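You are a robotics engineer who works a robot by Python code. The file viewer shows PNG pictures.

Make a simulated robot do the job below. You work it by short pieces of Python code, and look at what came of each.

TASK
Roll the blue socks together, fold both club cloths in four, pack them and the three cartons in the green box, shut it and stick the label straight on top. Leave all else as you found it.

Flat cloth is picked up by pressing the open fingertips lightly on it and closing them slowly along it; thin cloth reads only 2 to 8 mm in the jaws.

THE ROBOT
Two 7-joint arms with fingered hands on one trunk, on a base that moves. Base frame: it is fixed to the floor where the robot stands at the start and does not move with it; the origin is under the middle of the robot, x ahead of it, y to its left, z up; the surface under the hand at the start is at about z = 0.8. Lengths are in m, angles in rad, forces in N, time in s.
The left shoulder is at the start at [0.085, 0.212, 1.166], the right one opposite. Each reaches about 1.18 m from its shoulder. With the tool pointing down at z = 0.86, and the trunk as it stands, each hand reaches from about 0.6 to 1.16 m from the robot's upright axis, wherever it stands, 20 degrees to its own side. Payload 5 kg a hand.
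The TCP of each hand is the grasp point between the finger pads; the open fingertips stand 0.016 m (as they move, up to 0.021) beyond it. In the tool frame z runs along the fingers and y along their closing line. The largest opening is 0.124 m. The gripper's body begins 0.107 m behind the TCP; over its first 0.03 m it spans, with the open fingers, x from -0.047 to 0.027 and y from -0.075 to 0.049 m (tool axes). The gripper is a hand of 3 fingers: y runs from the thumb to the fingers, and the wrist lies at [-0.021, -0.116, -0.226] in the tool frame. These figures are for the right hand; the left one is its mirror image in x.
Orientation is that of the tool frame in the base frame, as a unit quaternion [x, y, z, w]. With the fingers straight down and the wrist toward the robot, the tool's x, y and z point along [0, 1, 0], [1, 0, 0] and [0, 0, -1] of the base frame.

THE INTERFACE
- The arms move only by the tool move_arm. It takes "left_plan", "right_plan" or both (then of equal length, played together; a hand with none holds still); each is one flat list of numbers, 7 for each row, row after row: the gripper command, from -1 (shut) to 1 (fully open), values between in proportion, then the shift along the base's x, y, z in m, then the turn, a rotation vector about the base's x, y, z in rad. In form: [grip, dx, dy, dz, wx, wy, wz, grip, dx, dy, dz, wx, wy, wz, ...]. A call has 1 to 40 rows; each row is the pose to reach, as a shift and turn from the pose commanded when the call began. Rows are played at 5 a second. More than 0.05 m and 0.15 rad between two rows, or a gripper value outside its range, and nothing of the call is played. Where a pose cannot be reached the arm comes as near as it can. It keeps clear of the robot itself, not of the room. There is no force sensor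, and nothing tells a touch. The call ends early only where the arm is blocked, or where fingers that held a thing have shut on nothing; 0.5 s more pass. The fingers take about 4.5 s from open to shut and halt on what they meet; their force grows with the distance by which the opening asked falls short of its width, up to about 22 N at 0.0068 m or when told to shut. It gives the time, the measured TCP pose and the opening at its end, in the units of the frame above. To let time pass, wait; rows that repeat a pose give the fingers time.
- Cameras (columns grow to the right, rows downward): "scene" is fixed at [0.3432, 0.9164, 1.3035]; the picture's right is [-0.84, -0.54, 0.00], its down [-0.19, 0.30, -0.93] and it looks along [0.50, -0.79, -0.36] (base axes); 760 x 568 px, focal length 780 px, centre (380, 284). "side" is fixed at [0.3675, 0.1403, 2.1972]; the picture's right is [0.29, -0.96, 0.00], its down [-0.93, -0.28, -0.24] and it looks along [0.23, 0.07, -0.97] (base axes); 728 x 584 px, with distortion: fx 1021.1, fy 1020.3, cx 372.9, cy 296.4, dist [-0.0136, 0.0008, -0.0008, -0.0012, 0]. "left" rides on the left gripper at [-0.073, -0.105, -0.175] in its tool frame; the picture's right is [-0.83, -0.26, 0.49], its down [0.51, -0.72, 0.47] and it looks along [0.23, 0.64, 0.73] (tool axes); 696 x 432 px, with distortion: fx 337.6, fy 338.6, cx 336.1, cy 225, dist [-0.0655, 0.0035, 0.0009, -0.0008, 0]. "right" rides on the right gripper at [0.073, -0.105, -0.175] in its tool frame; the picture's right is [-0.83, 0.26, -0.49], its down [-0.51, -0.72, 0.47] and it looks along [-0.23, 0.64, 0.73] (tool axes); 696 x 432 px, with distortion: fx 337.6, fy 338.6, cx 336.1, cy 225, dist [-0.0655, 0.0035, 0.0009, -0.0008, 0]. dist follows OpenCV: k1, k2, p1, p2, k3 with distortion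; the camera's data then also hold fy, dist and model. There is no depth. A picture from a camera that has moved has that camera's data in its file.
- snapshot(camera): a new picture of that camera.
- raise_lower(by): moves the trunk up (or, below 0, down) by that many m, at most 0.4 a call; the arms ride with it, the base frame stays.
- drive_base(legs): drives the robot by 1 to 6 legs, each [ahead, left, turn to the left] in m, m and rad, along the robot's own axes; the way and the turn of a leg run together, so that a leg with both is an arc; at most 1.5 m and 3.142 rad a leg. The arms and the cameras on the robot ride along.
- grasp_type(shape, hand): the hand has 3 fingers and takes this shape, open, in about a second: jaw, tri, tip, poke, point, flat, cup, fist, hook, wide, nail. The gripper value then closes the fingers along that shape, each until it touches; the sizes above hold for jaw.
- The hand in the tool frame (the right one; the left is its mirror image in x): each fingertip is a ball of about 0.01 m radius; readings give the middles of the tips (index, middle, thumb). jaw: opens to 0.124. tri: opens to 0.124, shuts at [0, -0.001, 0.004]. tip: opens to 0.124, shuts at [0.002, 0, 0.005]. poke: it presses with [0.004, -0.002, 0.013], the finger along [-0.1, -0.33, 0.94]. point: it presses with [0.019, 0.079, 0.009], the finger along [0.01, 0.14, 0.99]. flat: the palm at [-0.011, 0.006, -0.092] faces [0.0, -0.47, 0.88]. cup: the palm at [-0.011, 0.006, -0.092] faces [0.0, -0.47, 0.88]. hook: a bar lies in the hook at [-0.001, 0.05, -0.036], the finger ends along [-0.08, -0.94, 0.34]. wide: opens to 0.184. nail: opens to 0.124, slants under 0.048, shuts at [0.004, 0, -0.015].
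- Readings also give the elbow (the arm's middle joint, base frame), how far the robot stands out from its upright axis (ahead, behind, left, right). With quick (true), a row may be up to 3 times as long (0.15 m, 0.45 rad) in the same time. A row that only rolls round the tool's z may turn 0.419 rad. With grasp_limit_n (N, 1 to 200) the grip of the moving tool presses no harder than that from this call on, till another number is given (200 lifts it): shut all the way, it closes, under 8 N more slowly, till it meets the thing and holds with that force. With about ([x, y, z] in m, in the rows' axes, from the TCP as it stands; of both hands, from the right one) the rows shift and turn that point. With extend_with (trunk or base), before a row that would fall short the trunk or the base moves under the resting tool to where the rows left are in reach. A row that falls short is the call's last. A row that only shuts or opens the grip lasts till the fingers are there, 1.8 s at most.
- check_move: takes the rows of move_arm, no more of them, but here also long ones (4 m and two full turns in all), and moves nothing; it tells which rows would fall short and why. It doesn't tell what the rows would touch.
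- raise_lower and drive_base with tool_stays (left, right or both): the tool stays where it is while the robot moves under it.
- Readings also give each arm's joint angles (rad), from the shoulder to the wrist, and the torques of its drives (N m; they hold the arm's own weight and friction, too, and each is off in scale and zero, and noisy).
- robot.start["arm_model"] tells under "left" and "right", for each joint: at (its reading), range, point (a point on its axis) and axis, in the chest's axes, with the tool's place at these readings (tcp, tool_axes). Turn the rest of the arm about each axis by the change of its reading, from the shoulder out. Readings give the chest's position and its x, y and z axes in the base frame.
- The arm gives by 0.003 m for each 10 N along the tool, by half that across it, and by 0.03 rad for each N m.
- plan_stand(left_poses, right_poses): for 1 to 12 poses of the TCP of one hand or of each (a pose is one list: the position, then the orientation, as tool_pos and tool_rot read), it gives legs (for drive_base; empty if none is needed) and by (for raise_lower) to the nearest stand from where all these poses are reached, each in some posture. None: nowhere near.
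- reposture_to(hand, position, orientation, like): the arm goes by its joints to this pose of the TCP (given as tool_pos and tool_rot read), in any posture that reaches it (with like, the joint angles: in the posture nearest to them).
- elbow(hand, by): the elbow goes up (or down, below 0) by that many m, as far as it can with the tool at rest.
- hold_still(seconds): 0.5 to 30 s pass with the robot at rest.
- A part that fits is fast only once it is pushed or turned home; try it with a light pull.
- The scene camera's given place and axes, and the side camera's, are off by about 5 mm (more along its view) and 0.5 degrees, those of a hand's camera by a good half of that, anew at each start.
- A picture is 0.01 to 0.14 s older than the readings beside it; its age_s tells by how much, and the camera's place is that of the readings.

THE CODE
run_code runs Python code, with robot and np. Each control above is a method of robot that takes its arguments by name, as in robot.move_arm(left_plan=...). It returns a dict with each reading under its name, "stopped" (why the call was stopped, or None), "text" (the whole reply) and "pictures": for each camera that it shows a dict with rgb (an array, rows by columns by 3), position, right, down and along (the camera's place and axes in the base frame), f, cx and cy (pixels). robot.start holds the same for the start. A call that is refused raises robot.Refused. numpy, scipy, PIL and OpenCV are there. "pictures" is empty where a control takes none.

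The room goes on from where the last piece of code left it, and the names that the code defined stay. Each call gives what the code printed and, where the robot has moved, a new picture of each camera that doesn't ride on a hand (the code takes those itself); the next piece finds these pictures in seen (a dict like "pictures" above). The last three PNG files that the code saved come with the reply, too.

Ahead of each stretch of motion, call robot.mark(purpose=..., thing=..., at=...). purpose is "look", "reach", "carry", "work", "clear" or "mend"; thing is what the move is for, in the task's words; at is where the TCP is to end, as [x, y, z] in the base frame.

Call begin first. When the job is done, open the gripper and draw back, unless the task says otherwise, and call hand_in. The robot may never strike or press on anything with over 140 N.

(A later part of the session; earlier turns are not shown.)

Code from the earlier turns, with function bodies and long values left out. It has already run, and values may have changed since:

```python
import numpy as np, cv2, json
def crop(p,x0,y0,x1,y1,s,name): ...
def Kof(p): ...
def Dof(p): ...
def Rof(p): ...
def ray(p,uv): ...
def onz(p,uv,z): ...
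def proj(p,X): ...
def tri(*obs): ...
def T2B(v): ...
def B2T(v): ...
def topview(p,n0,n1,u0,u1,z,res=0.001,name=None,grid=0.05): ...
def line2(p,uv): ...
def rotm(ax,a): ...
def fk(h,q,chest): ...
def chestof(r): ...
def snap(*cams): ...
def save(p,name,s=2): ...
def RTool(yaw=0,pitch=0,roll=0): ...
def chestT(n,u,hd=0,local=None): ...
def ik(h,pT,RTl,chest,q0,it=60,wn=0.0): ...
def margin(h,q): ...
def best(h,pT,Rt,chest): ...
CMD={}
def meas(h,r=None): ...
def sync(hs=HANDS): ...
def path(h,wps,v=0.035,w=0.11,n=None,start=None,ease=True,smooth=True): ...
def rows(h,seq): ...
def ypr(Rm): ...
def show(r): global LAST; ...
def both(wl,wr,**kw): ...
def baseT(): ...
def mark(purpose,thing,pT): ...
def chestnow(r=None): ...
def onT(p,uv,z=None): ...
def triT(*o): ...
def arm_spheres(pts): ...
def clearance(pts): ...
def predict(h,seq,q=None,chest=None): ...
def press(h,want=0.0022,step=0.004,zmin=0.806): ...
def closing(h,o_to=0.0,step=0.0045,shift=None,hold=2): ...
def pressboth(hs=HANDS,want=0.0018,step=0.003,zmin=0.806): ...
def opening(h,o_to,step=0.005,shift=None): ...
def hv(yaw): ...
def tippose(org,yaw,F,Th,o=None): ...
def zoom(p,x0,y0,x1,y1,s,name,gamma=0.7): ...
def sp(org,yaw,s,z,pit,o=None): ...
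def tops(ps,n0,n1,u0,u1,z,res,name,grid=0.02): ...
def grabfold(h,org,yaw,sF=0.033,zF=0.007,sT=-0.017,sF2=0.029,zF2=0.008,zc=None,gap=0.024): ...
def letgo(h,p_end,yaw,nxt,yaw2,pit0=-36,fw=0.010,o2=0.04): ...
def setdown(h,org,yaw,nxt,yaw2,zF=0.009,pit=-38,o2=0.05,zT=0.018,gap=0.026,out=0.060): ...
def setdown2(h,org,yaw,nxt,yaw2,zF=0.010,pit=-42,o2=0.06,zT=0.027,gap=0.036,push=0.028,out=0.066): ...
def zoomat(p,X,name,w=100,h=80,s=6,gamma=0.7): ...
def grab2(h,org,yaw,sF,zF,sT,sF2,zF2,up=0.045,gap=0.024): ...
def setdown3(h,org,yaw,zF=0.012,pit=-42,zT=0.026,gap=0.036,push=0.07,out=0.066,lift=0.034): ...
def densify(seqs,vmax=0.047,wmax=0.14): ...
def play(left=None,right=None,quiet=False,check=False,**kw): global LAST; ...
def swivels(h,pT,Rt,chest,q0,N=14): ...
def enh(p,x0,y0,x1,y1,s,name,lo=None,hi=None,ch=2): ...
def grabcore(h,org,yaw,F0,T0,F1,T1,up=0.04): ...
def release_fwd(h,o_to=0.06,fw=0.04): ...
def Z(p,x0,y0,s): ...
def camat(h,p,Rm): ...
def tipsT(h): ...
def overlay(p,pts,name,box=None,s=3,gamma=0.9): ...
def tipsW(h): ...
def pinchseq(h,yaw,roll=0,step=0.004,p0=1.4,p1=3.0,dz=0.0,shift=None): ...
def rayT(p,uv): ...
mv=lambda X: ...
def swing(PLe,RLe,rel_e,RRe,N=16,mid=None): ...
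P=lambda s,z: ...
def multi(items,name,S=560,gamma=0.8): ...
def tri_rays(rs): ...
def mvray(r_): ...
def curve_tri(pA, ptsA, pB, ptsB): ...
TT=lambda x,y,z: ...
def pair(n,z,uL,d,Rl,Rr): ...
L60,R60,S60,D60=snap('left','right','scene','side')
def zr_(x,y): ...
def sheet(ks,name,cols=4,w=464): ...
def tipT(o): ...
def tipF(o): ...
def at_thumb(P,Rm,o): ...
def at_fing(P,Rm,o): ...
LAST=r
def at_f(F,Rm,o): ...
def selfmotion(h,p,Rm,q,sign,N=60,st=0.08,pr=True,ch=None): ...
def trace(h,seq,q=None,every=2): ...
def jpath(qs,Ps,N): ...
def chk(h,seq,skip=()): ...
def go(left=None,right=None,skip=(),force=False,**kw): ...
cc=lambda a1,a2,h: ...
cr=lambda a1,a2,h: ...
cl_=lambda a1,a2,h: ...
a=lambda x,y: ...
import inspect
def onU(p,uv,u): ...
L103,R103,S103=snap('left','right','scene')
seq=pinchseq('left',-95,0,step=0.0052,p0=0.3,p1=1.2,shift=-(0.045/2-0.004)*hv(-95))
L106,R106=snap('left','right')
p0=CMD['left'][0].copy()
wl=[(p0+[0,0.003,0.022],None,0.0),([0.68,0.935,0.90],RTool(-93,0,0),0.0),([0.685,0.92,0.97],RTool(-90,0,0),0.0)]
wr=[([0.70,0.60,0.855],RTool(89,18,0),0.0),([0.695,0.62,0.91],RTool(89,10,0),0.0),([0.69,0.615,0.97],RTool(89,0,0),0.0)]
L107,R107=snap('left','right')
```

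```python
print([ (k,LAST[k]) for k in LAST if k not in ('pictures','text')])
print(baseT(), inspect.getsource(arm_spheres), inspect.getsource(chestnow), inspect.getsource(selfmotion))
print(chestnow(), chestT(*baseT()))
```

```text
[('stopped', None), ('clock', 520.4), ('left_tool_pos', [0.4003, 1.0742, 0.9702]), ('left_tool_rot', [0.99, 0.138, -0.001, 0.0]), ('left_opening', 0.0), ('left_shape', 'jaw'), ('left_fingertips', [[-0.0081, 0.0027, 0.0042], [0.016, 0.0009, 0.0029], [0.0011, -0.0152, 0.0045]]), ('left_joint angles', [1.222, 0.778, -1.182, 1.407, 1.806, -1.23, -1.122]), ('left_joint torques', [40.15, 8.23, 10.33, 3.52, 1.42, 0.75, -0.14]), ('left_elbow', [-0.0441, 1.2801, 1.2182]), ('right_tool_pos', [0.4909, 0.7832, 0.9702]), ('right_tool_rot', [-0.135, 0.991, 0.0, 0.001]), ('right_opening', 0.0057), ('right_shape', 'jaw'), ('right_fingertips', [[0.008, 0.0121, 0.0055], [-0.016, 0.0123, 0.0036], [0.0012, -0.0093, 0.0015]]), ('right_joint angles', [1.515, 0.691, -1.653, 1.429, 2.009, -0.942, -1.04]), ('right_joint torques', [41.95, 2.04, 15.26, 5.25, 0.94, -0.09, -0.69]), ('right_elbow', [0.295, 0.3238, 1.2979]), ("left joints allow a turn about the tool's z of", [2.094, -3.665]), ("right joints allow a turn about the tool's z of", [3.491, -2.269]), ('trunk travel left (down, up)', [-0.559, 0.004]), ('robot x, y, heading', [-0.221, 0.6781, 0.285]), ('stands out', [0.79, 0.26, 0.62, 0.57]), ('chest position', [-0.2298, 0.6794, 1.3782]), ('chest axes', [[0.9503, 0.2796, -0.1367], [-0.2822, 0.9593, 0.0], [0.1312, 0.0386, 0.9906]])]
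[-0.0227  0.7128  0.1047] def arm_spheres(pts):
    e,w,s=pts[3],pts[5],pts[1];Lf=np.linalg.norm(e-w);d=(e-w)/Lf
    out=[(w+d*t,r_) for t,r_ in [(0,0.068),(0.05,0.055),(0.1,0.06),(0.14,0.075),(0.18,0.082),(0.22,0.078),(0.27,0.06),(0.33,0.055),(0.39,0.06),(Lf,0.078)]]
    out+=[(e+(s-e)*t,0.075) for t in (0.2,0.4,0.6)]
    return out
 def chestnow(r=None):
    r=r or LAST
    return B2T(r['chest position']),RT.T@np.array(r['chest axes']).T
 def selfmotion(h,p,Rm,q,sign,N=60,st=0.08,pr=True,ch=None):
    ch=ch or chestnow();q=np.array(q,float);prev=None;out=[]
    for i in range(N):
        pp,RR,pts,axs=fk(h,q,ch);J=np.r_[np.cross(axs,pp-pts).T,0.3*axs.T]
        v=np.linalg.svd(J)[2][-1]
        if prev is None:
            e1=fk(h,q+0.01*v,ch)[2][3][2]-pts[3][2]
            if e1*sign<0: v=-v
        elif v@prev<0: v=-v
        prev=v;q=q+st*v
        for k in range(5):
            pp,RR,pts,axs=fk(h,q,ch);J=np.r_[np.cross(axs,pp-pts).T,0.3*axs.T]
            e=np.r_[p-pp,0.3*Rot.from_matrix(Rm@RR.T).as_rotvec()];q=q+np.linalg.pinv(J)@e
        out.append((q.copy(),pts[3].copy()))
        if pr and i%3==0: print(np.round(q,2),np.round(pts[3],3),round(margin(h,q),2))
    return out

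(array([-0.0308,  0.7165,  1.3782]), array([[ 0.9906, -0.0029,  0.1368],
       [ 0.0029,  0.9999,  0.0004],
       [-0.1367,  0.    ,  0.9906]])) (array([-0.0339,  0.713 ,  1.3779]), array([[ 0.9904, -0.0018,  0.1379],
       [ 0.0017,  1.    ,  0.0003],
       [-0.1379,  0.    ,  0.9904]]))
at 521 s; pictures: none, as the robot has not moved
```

```python
def plan_cloths(nb,ub,nW=0.685,nR=0.685,rollW=0,rollR=0):
    du=ub-baseT()[1];dn=nb-baseT()[0];ch=chestT(nb,ub,0)
    # carry poses (before the drive)
    cr=path('right',[([0.68,0.615,1.06],RTool(89,0,0),0)]);cl=path('left',[([0.68,0.92,1.0],RTool(-90,0,0),0)])
    qr=predict('right',cr);ql=predict('left',cl)
    sR=(cr[-1][0]+[dn,du,0],cr[-1][1],0);sL=(cl[-1][0]+[dn,du,0],cl[-1][1],0)
    seq=path('right',[([nW,-0.09,1.05],RTool(90,0,rollW),0),([nW,-0.125,0.96],RTool(90,-4,rollW),0),([nW,-0.12,0.905],RTool(90,-14,rollW),0),([nW,-0.08,0.865],RTool(90,-20,rollW),0),([nW,-0.035,0.835],RTool(90,-20,rollW),0)],start=sR)
    qr=predict('right',seq,qr,ch)
    seq=path('left',[([nR,0.20,1.06],RTool(-90,0,rollR),0),([nR,0.075,1.05],RTool(-90,0,rollR),0),([nR,0.08,0.96],RTool(-90,-4,rollR),0),([nR,0.075,0.905],RTool(-90,-14,rollR),0),([nR,0.035,0.862],RTool(-90,-20,rollR),0),([nR,-0.015,0.83],RTool(-90,-20,rollR),0)],start=sL)
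    ql=predict('left',seq,ql,ch)
for nb,ub in [(-0.023,0.05),(-0.023,0.12),(-0.023,0.2)]:
    print('base',nb,ub);plan_cloths(nb,ub)
```

```text
base -0.023 0.05
right q [ 1.62  0.74 -1.64  1.53  2.02 -1.01 -0.94] elbow [0.367 0.211 1.342] err 0.0003 margin 0.84 {}
left q [ 1.25  0.8  -1.17  1.45  1.81 -1.25 -1.08] elbow [0.313 1.25  1.23 ] err 0.0002 margin 0.76 {}
right q [ 1.49  0.47 -1.86  1.28  1.73 -0.94 -0.84] elbow [ 0.416 -0.346  1.27 ] err 0.0 margin 0.71 {'box': 0.1, 'lid': 0.001, 'flap': 0.001, 'wall': 0.007}
left q [ 1.27  0.23 -1.48  1.13  1.39 -1.15 -0.72] elbow [0.417 0.337 1.178] err 0.0001 margin 0.63 {'box': 0.095, 'lid': 0.001, 'flap': 0.001}
base -0.023 0.12
right q [ 1.62  0.74 -1.64  1.53  2.02 -1.01 -0.94] elbow [0.367 0.211 1.342] err 0.0003 margin 0.84 {}
left q [ 1.25  0.8  -1.17  1.45  1.81 -1.25 -1.08] elbow [0.313 1.25  1.23 ] err 0.0002 margin 0.76 {}
right q [ 1.48  0.57 -1.84  1.3   1.74 -0.95 -0.93] elbow [ 0.394 -0.321  1.271] err 0.0 margin 0.73 {'box': 0.1, 'lid': 0.001, 'flap': 0.001, 'wall': 0.048}
left q [ 1.29  0.1  -1.5   1.01  1.39 -1.14 -0.69] elbow [0.424 0.343 1.181] err 0.0002 margin 0.5 {'box': 0.095, 'lid': 0.001, 'flap': 0.001}
base -0.023 0.2
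right q [ 1.62  0.74 -1.64  1.53  2.02 -1.01 -0.94] elbow [0.367 0.211 1.342] err 0.0003 margin 0.84 {}
left q [ 1.25  0.8  -1.17  1.45  1.81 -1.25 -1.08] elbow [0.313 1.25  1.23 ] err 0.0002 margin 0.76 {}
right q [ 1.47  0.68 -1.81  1.29  1.77 -0.98 -1.05] elbow [ 0.367 -0.284  1.272] err 0.0003 margin 0.73 {'box': 0.1, 'lid': 0.001, 'flap': 0.001, 'wall': 0.104}
left q [ 1.3  -0.08 -1.52  0.82  1.41 -1.12 -0.71] elbow [0.421 0.339 1.188] err 0.0002 margin 0.32 {'box': 0.095, 'lid': 0.001, 'flap': 0.001}
at 521 s; pictures: none, as the robot has not moved
```

```python
D107=snap('side')
zoom(D107,480,15,660,175,6,'a.png',0.9)
zoom(S103,240,255,360,355,9,'b.png',0.9)
zoom(S60,240,255,360,355,9,'c.png',0.9)
```

```text
at 523 s; pictures: a.png, b.png, c.png
```

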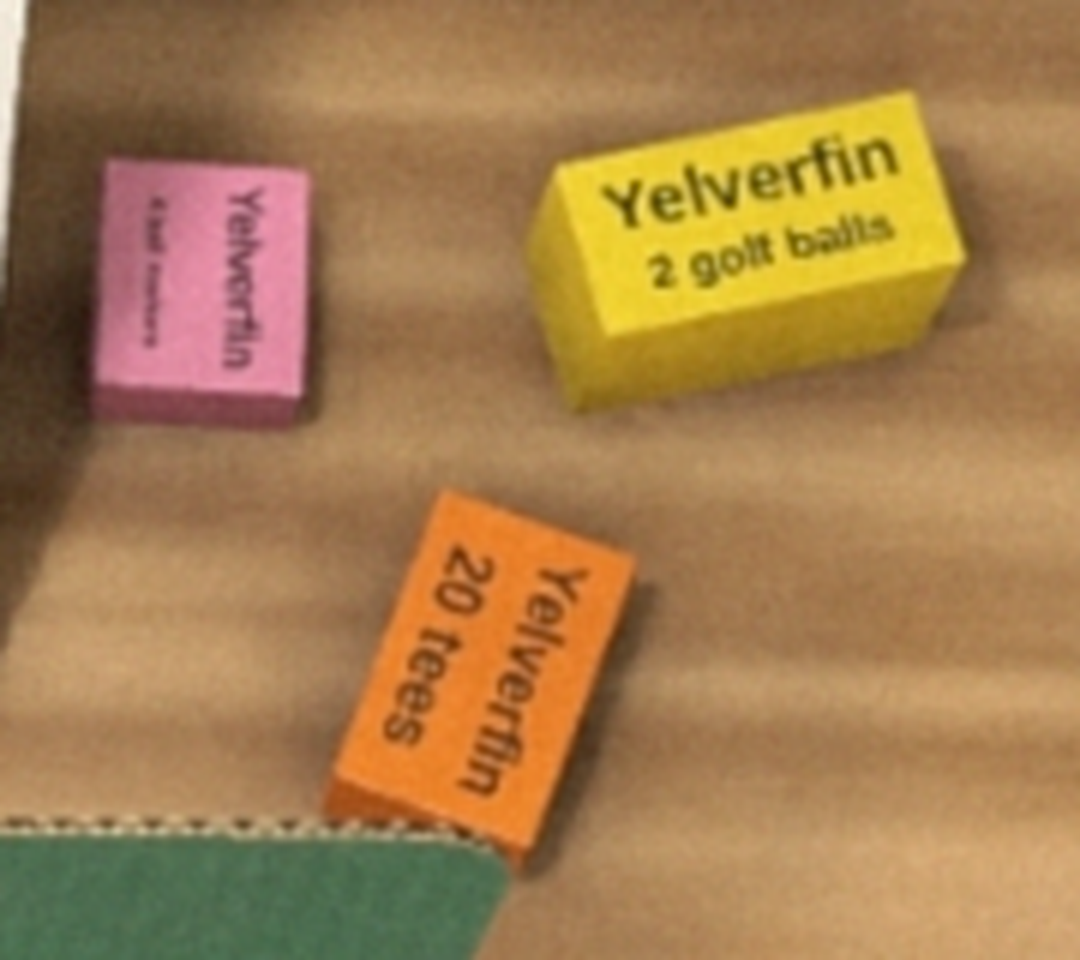

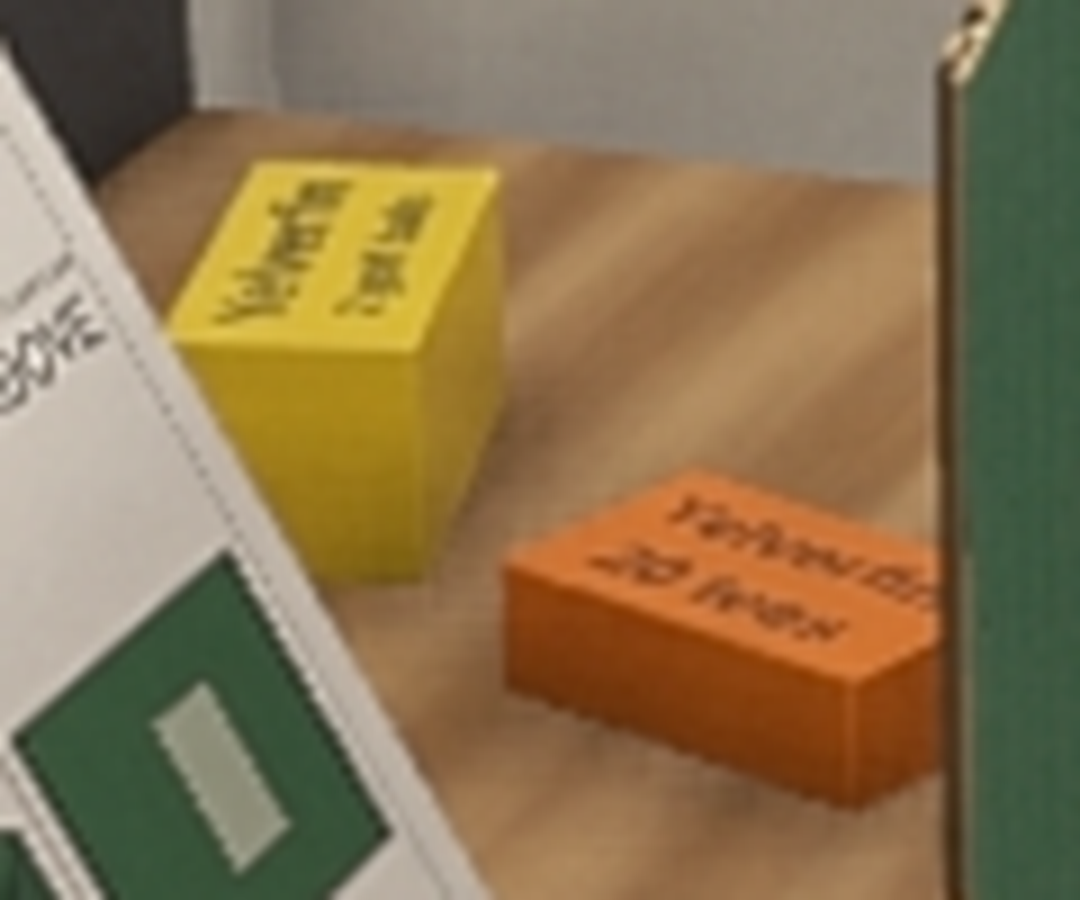

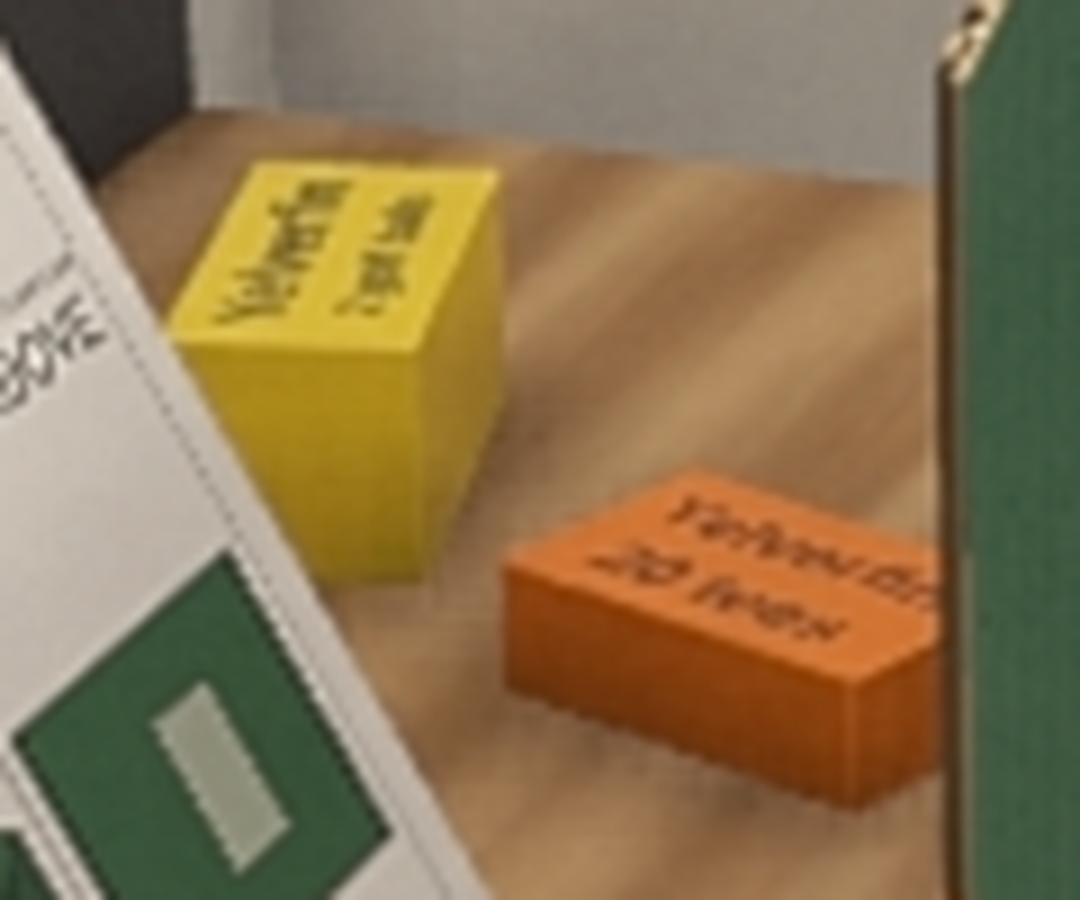

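```python
fD=lambda x,y:(480+x/6-0.5,15+y/6-0.5);fS=lambda x,y:(240+x/9-0.5,255+y/9-0.5)
for nm,a,b in [('Y far-left',(560,165),(165,340)),('Y near-left',(608,338),(418,352)),('Y far-right',(912,90),(255,160)),('Y near-right',(966,258),(498,170)),('Y nl bottom',(577,413),(422,580)),
               ('O far-left',(446,488),(505,565)),('O far-right',(636,556),(695,468)),('O near-left',(335,775),(852,682)),('O nl bottom',(326,815),(853,810))]:
    print(nm,triT((D107,fD(*a)),(S103,fS(*b))))
for z in (0.822,0.826):
    print('pink',z,[onT(D107,fD(*a),z)[:2] for a in [(108,160),(310,170),(302,396),(96,385)]])
print('pink bottom',[onT(D107,fD(*a),0.802)[:2] for a in [(294,430),(92,420)]])
print('orange nr',onT(D107,fD(528,848),0.829))
L108,R108=snap('left','right')
multi([(L108,(260,240,470,432)),(R108,(300,20,460,180))],'a.png',600,0.6)
```

```text
Y far-left (array([ 1.0943, -0.2517,  0.8532]), [0.0034, 0.0034])
Y near-left (array([ 1.0504, -0.2615,  0.8519]), [0.0029, 0.0029])
Y far-right (array([ 1.115 , -0.3373,  0.8541]), [0.003, 0.003])
Y near-right (array([ 1.0712, -0.3482,  0.8529]), [0.0032, 0.0032])
Y nl bottom (array([ 1.052 , -0.2626,  0.808 ]), [0.0027, 0.0027])
O far-left (array([ 1.0207, -0.2255,  0.8304]), [0.0033, 0.0033])
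O far-right (array([ 1.003 , -0.2701,  0.8322]), [0.0029, 0.0029])
O near-left (array([ 0.9473, -0.1962,  0.8306]), [0.0025, 0.0025])
O nl bottom (array([ 0.9474, -0.1976,  0.8066]), [0.0018, 0.0018])
pink 0.822 [array([ 1.1147, -0.1464]), array([ 1.1125, -0.1961]), array([ 1.0521, -0.1923]), array([ 1.0545, -0.1421])]
pink 0.826 [array([ 1.1126, -0.1458]), array([ 1.1104, -0.1954]), array([ 1.0502, -0.1917]), array([ 1.0526, -0.1416])]
pink bottom [array([ 1.0525, -0.1933]), array([ 1.0548, -0.1435])]
orange nr [ 0.9324 -0.2416  0.829 ]
at 523 s; pictures: a.png
```

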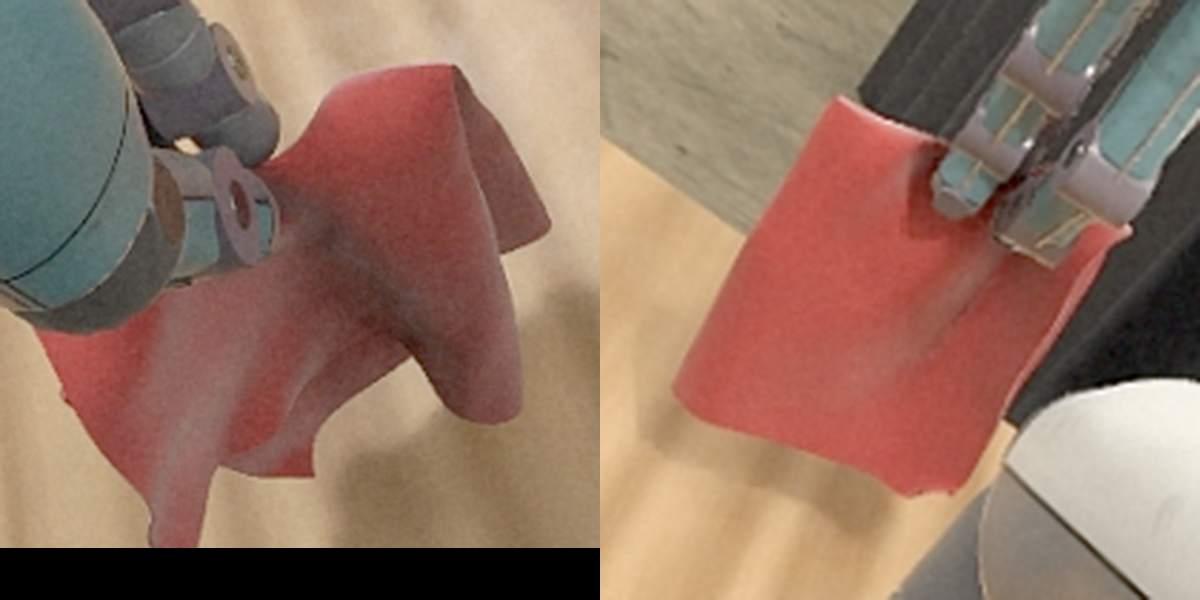

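```python
mark('carry','white club cloth and red club cloth',[0.675,0.05,1.06])
wl=[([0.675,0.92,1.02],RTool(-90,0,0),0.0)]
wr=[([0.675,0.615,1.06],RTool(90,0,-2),0.0)]
r=go(**both(wl,wr,v=0.022),quiet=True)
r=robot.drive_base(legs=[[0,-0.563,-0.0018]]);LAST=r;sync();show(r)
print(baseT(),CMD['left'][2],CMD['right'][2],r['text'][:300])
L109,R109=snap('left','right')
save(L109,'a.png',1.5);save(R109,'b.png',1.5)
```

```text
left q [ 1.27  0.82 -1.17  1.48  1.82 -1.26 -1.05] elbow [0.31 1.26 1.24] err 0.0001 margin 0.74 q6max -1.23 {}
  right q [ 1.63  0.75 -1.64  1.56  2.   -0.99 -0.94] elbow [0.36 0.2  1.34] err 0.0002 margin 0.86 q6max -0.95 {}
stopped: None clock 530.2
left [0.6752 0.3556 1.021 ] ypr [-90.7  -0.1  -0.1] err mm [0. 0. 0.] open 0.0 elbow [0.315 0.693 1.24 ] 
   q [1.276, 0.817, -1.18, 1.48, 1.829, -1.262, -1.058] tq [38.74, 7.44, 10.85, 3.32, 1.41, 1.09, -0.07]
right [0.6743 0.0508 1.06  ] ypr [89.4  0.2 -2.1] err mm [0. 0. 0.] open 0.0057 elbow [ 0.359 -0.357  1.347] 
   q [1.641, 0.754, -1.658, 1.562, 2.014, -0.972, -0.948] tq [40.38, -0.61, 15.88, 3.92, 0.79, 0.17, -0.64]
[-0.0204  0.1551 -0.1245] 0.0 0.0 clock: 530.2
left_tool_pos: [0.5489, 0.5301, 1.021]
left_tool_rot: [0.991, 0.135, -0.001, -0.001]
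left_opening: 0.0
left_shape: jaw
left_fingertips: [[-0.0081, 0.0027, 0.0042], [0.016, 0.0009, 0.0029], [0.0011, -0.0152, 0.0045]]
left_joint angles: [1.276, 0.817, -1.18, 1.48, 1.829, -1.262, -1.058]
l
at 531 s; pictures: scene, side, a.png, b.png
```

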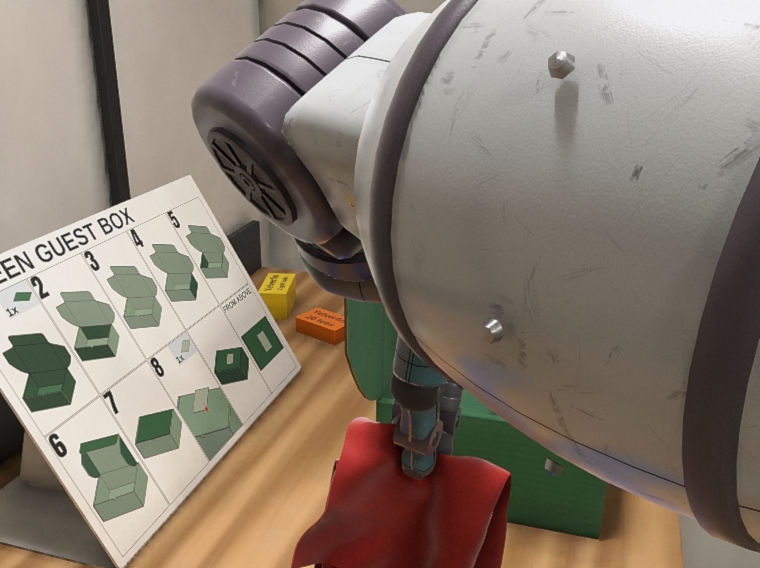

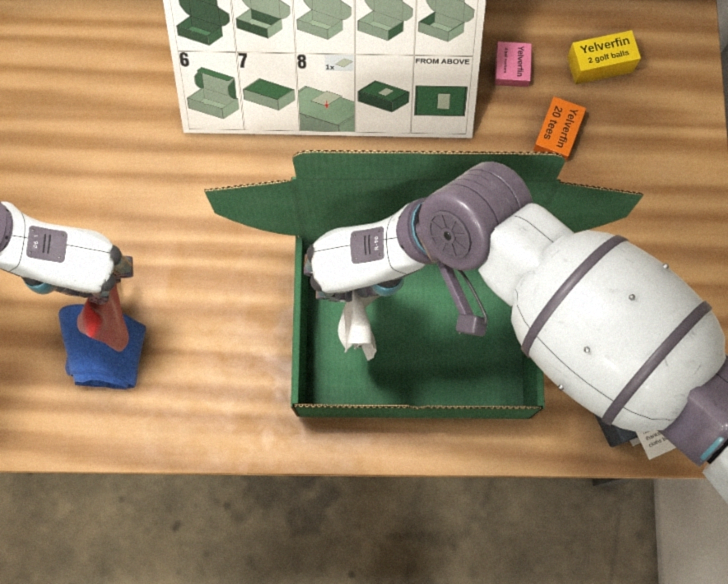

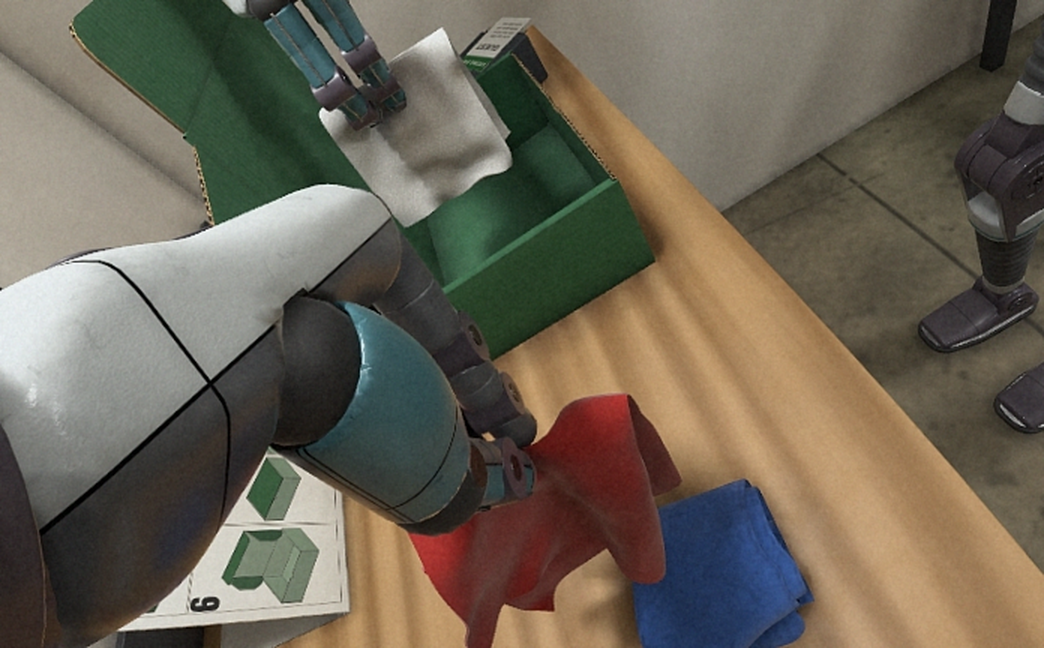

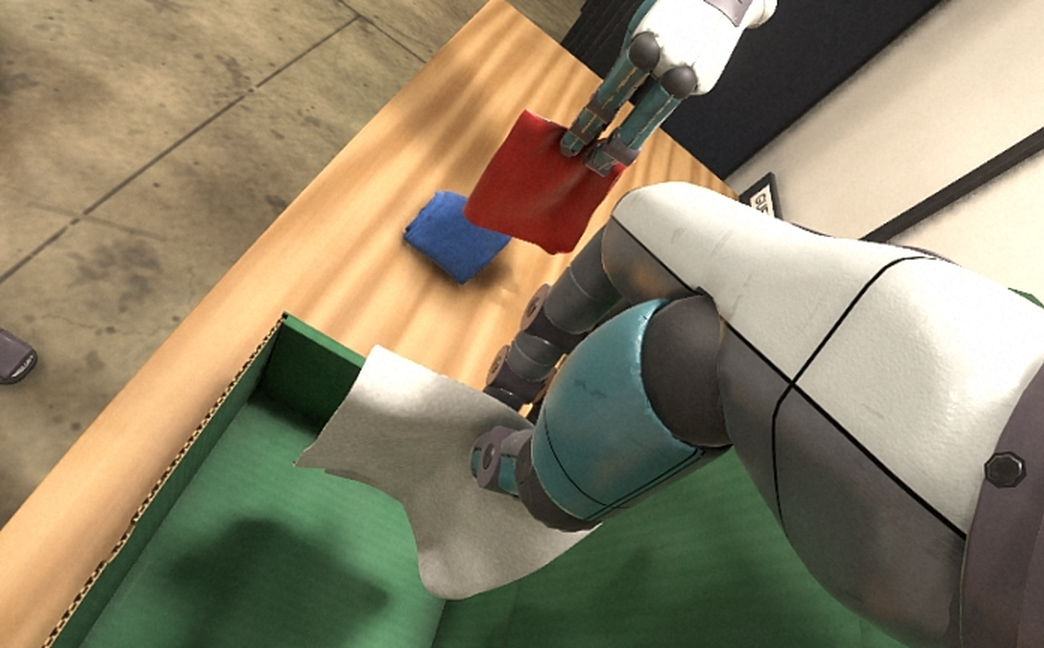

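```python
D109=seen['side']
print('front-left top',triT((L109,(411.3,120)),(R109,(188.7,208.7))),onT(D109,(292,405),0.917),onT(R109,(188.7,208.7),0.917),onT(L109,(411.3,120),0.917))
print('front-right top',onT(L109,(341.3,35.3),0.917),onT(D109,(543,408),0.917))
for z in (1.27,1.30,1.33): print('wrist far',onT(D109,(490,163),z))
ch=chestnow();print(fk('right',np.array(LAST['right_joint angles']),ch)[2][5])
zoom(L109,270,0,460,200,5,'a.png',0.7);zoom(D109,280,140,560,430,4,'b.png',0.8)
```

```text
front-left top (array([0.5526, 0.1383, 0.9163]), [0.0013, 0.0013]) [0.5608 0.1351 0.917 ] [0.5515 0.138  0.917 ] [0.554  0.1392 0.917 ]
front-right top [ 0.5538 -0.1612  0.917 ] [ 0.5594 -0.1807  0.917 ]
wrist far [ 0.7502 -0.0782  1.27  ]
wrist far [ 0.7386 -0.0746  1.3   ]
wrist far [ 0.727  -0.0711  1.33  ]
[ 0.6865 -0.0665  1.2861]
at 531 s; pictures: a.png, b.png
```

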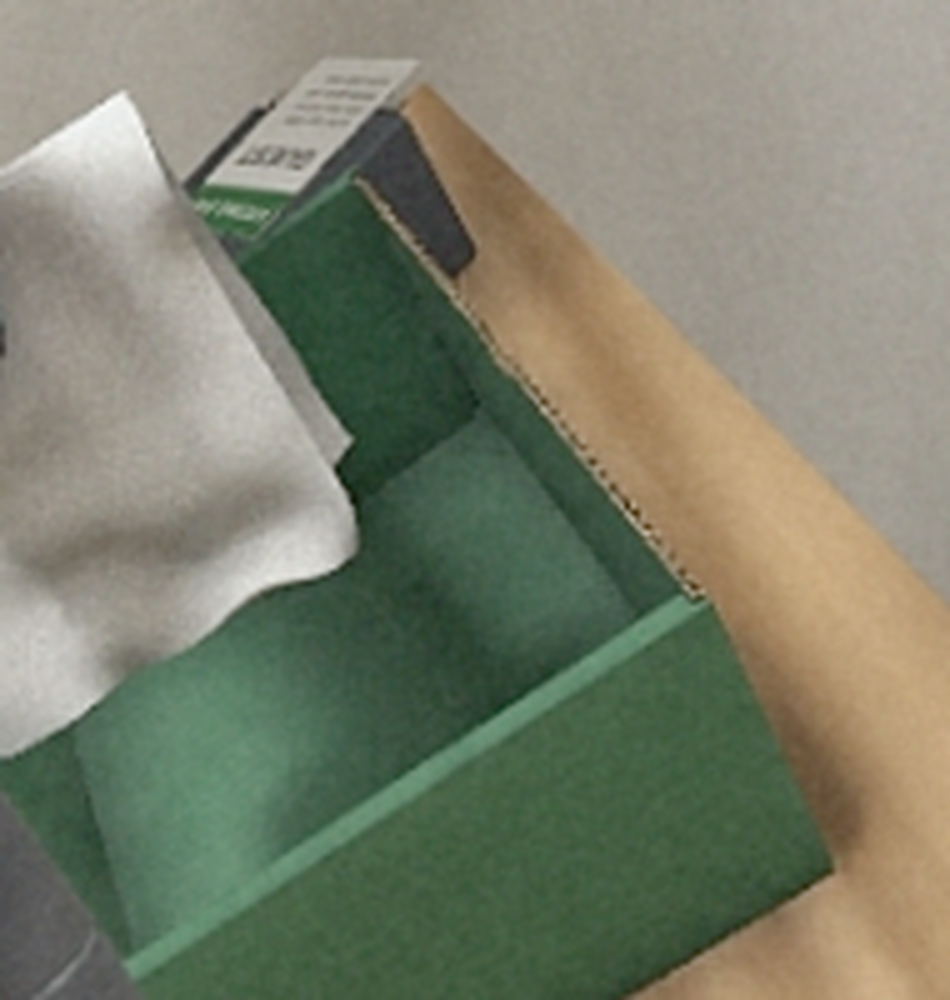

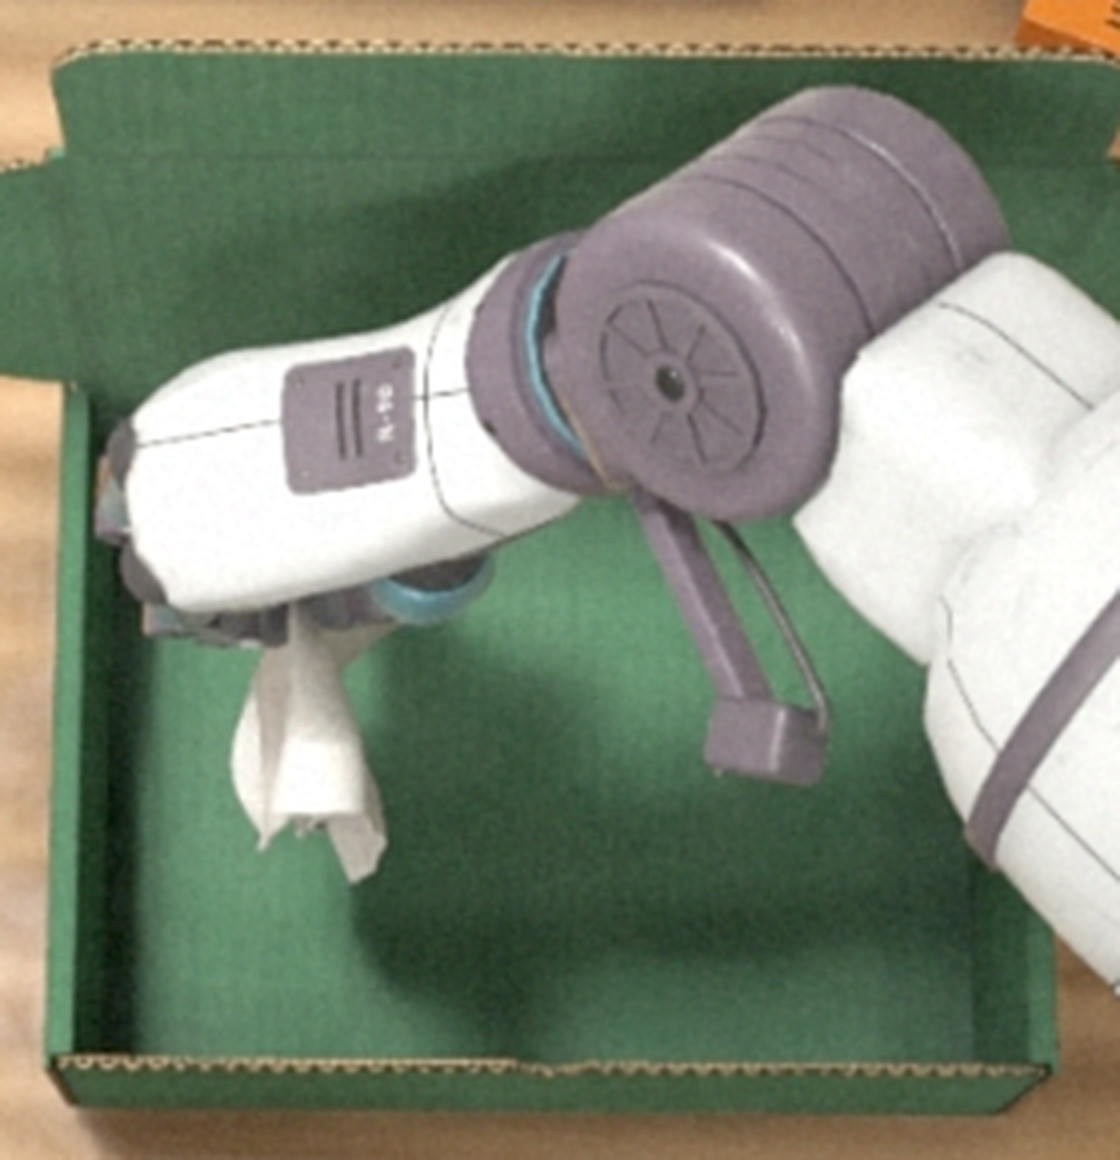

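```python
mark('carry','white club cloth',[0.675,-0.033,0.838])
seq=path('right',[([0.675,-0.06,1.03],RTool(90,0,-2),0),([0.675,-0.12,0.965],RTool(90,-4,-2),0),([0.675,-0.123,0.910],RTool(90,-14,-2),0),([0.675,-0.08,0.868],RTool(90,-20,-2),0),([0.675,-0.033,0.838],RTool(90,-20,-2),0)],v=0.02)
print(len(seq))
r=go(right=seq)
R110=snap('right');D110=seen['side'] if False else snap('side')
save(R110,'a.png',1.6);zoom(D110,280,200,560,430,4,'b.png',0.8)
```

```text
23
  right q [ 1.5   0.65 -1.86  1.38  1.71 -0.91 -0.92] elbow [ 0.38 -0.32  1.28] err 0.0003 margin 0.71 q6max -0.91 {'lid': 0.019, 'flap': 0.019, 'wall': 0.065}
stopped: None clock 536.5
left [0.6755 0.3565 1.0208] ypr [-90.7  -0.   -0.1] err mm [ 0.3  0.8 -0.2] open 0.0 elbow [0.316 0.694 1.24 ] 
   q [1.278, 0.819, -1.18, 1.482, 1.829, -1.264, -1.056] tq [38.71, 7.1, 11.03, 3.11, 1.5, 1.06, -0.1]
right [ 0.6756 -0.0316  0.8383] ypr [ 90.1 -20.1  -2. ] err mm [0.6 1.4 0.3] open 0.0057 elbow [ 0.377 -0.318  1.277] 
   q [1.487, 0.649, -1.84, 1.381, 1.695, -0.923, -0.922] tq [40.58, 2.2, 13.67, 4.87, 0.43, -0.07, -0.75]
at 537 s; pictures: scene, side, a.png, b.png
```

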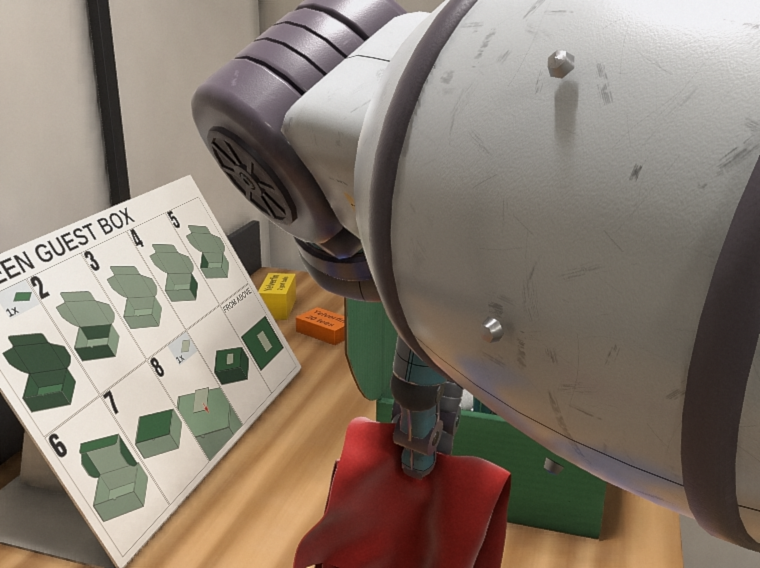

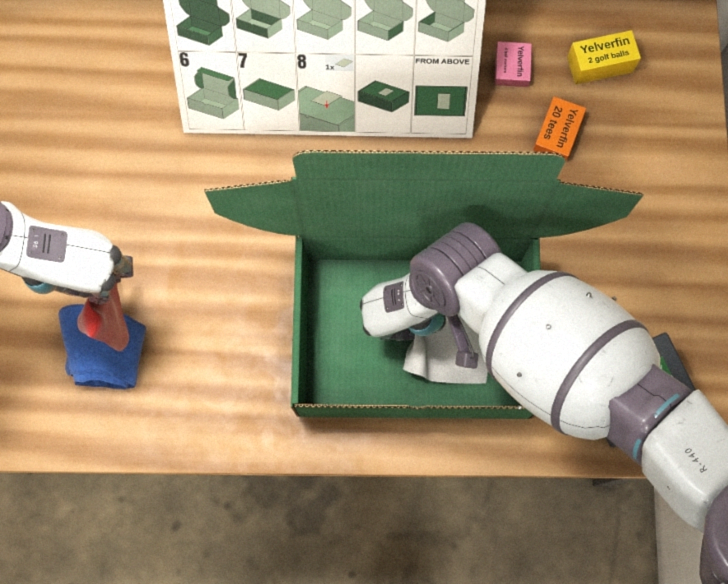

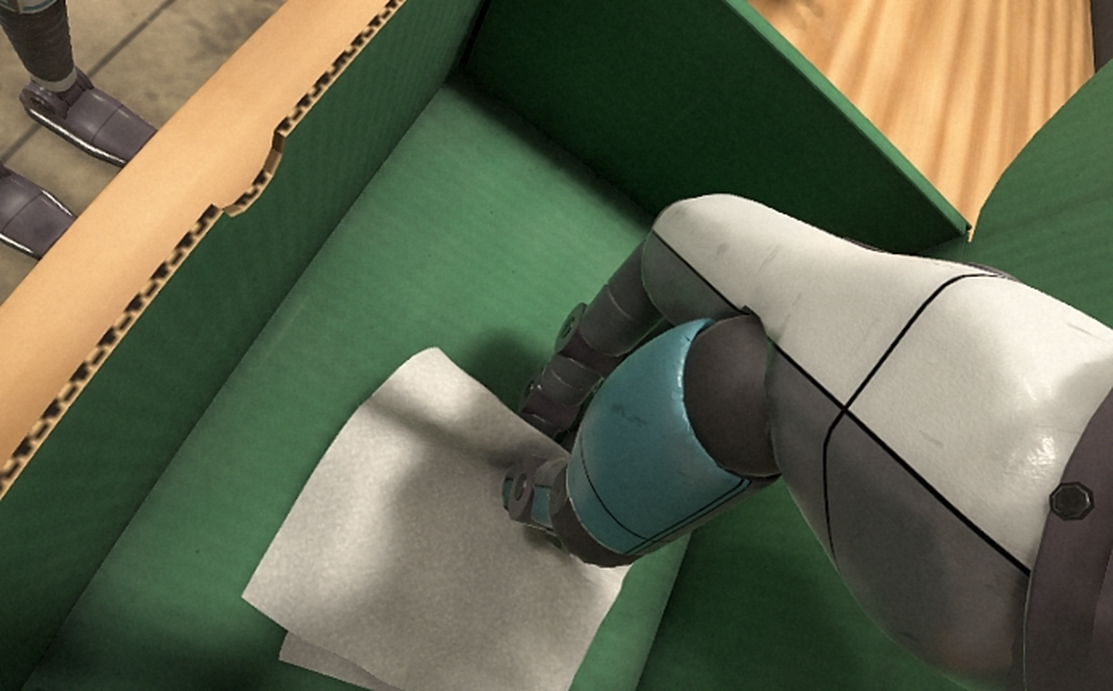

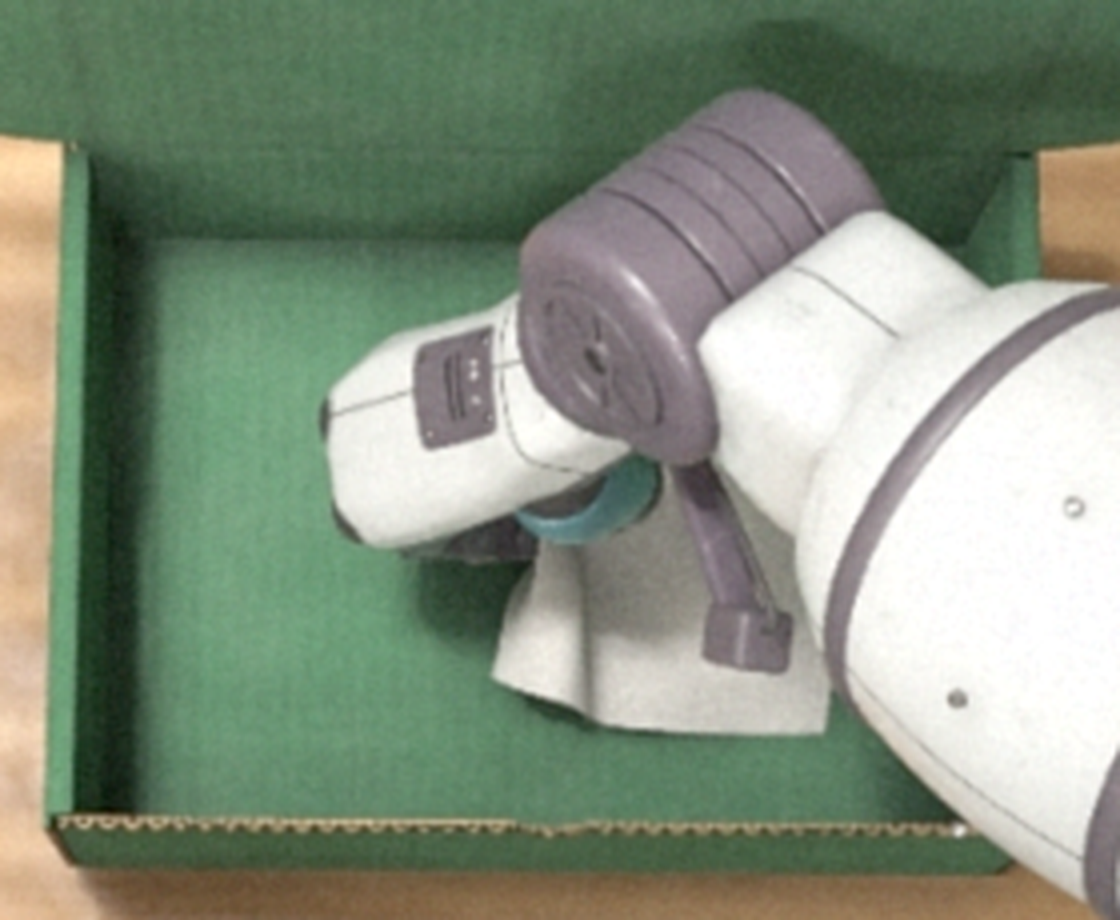

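```python
print([np.round(onT(R110,np.array(a)/1.6,0.812),3) for a in [(243,597),(279,660),(570,690)]])
mark('clear','white club cloth',[0.675,-0.02,0.89])
p,Rm,o=CMD['right'];TP=p+Rm@tipT(0.006)
seq=[at_thumb(TP,RTool(90,pt,-2),o_) for pt,o_ in [(-20,0.012),(-19,0.018),(-17.5,0.025),(-16,0.032),(-14,0.040),(-14,0.046)]]
e=seq[-1];seq+=path('right',[(e[0]+[0,0,0.045],RTool(90,-10,-2),0.046)],start=e,v=0.018)
r=go(right=seq)
R111,D111=snap('right','side')
save(R111,'a.png',1.6);zoom(D111,280,200,560,430,4,'b.png',0.8)
```

```text
[array([ 0.601, -0.12 ,  0.812]), array([ 0.623, -0.134,  0.812]), array([ 0.739, -0.104,  0.812])]
  right q [ 1.47  0.71 -1.74  1.42  1.84 -0.91 -1.04] elbow [ 0.36 -0.34  1.28] err 0.0002 margin 0.73 q6max -0.88 {'lid': 0.019, 'flap': 0.02}
stopped: None clock 538.9
left [0.6753 0.3563 1.0204] ypr [-90.7  -0.   -0.2] err mm [ 0.1  0.7 -0.6] open 0.0 elbow [0.315 0.693 1.24 ] 
   q [1.274, 0.817, -1.18, 1.478, 1.829, -1.262, -1.059] tq [39.94, 7.18, 10.8, 3.37, 1.22, 0.94, -0.13]
right [ 0.6755 -0.0122  0.8795] ypr [ 90.1 -10.1  -2.3] err mm [ 0.4  1.3 -0.3] open 0.0435 elbow [ 0.36  -0.341  1.28 ] 
   q [1.475, 0.71, -1.752, 1.421, 1.843, -0.901, -1.037] tq [40.85, 2.46, 13.78, 4.97, 0.66, -0.07, -0.67]
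at 540 s; pictures: scene, side, a.png, b.png
```

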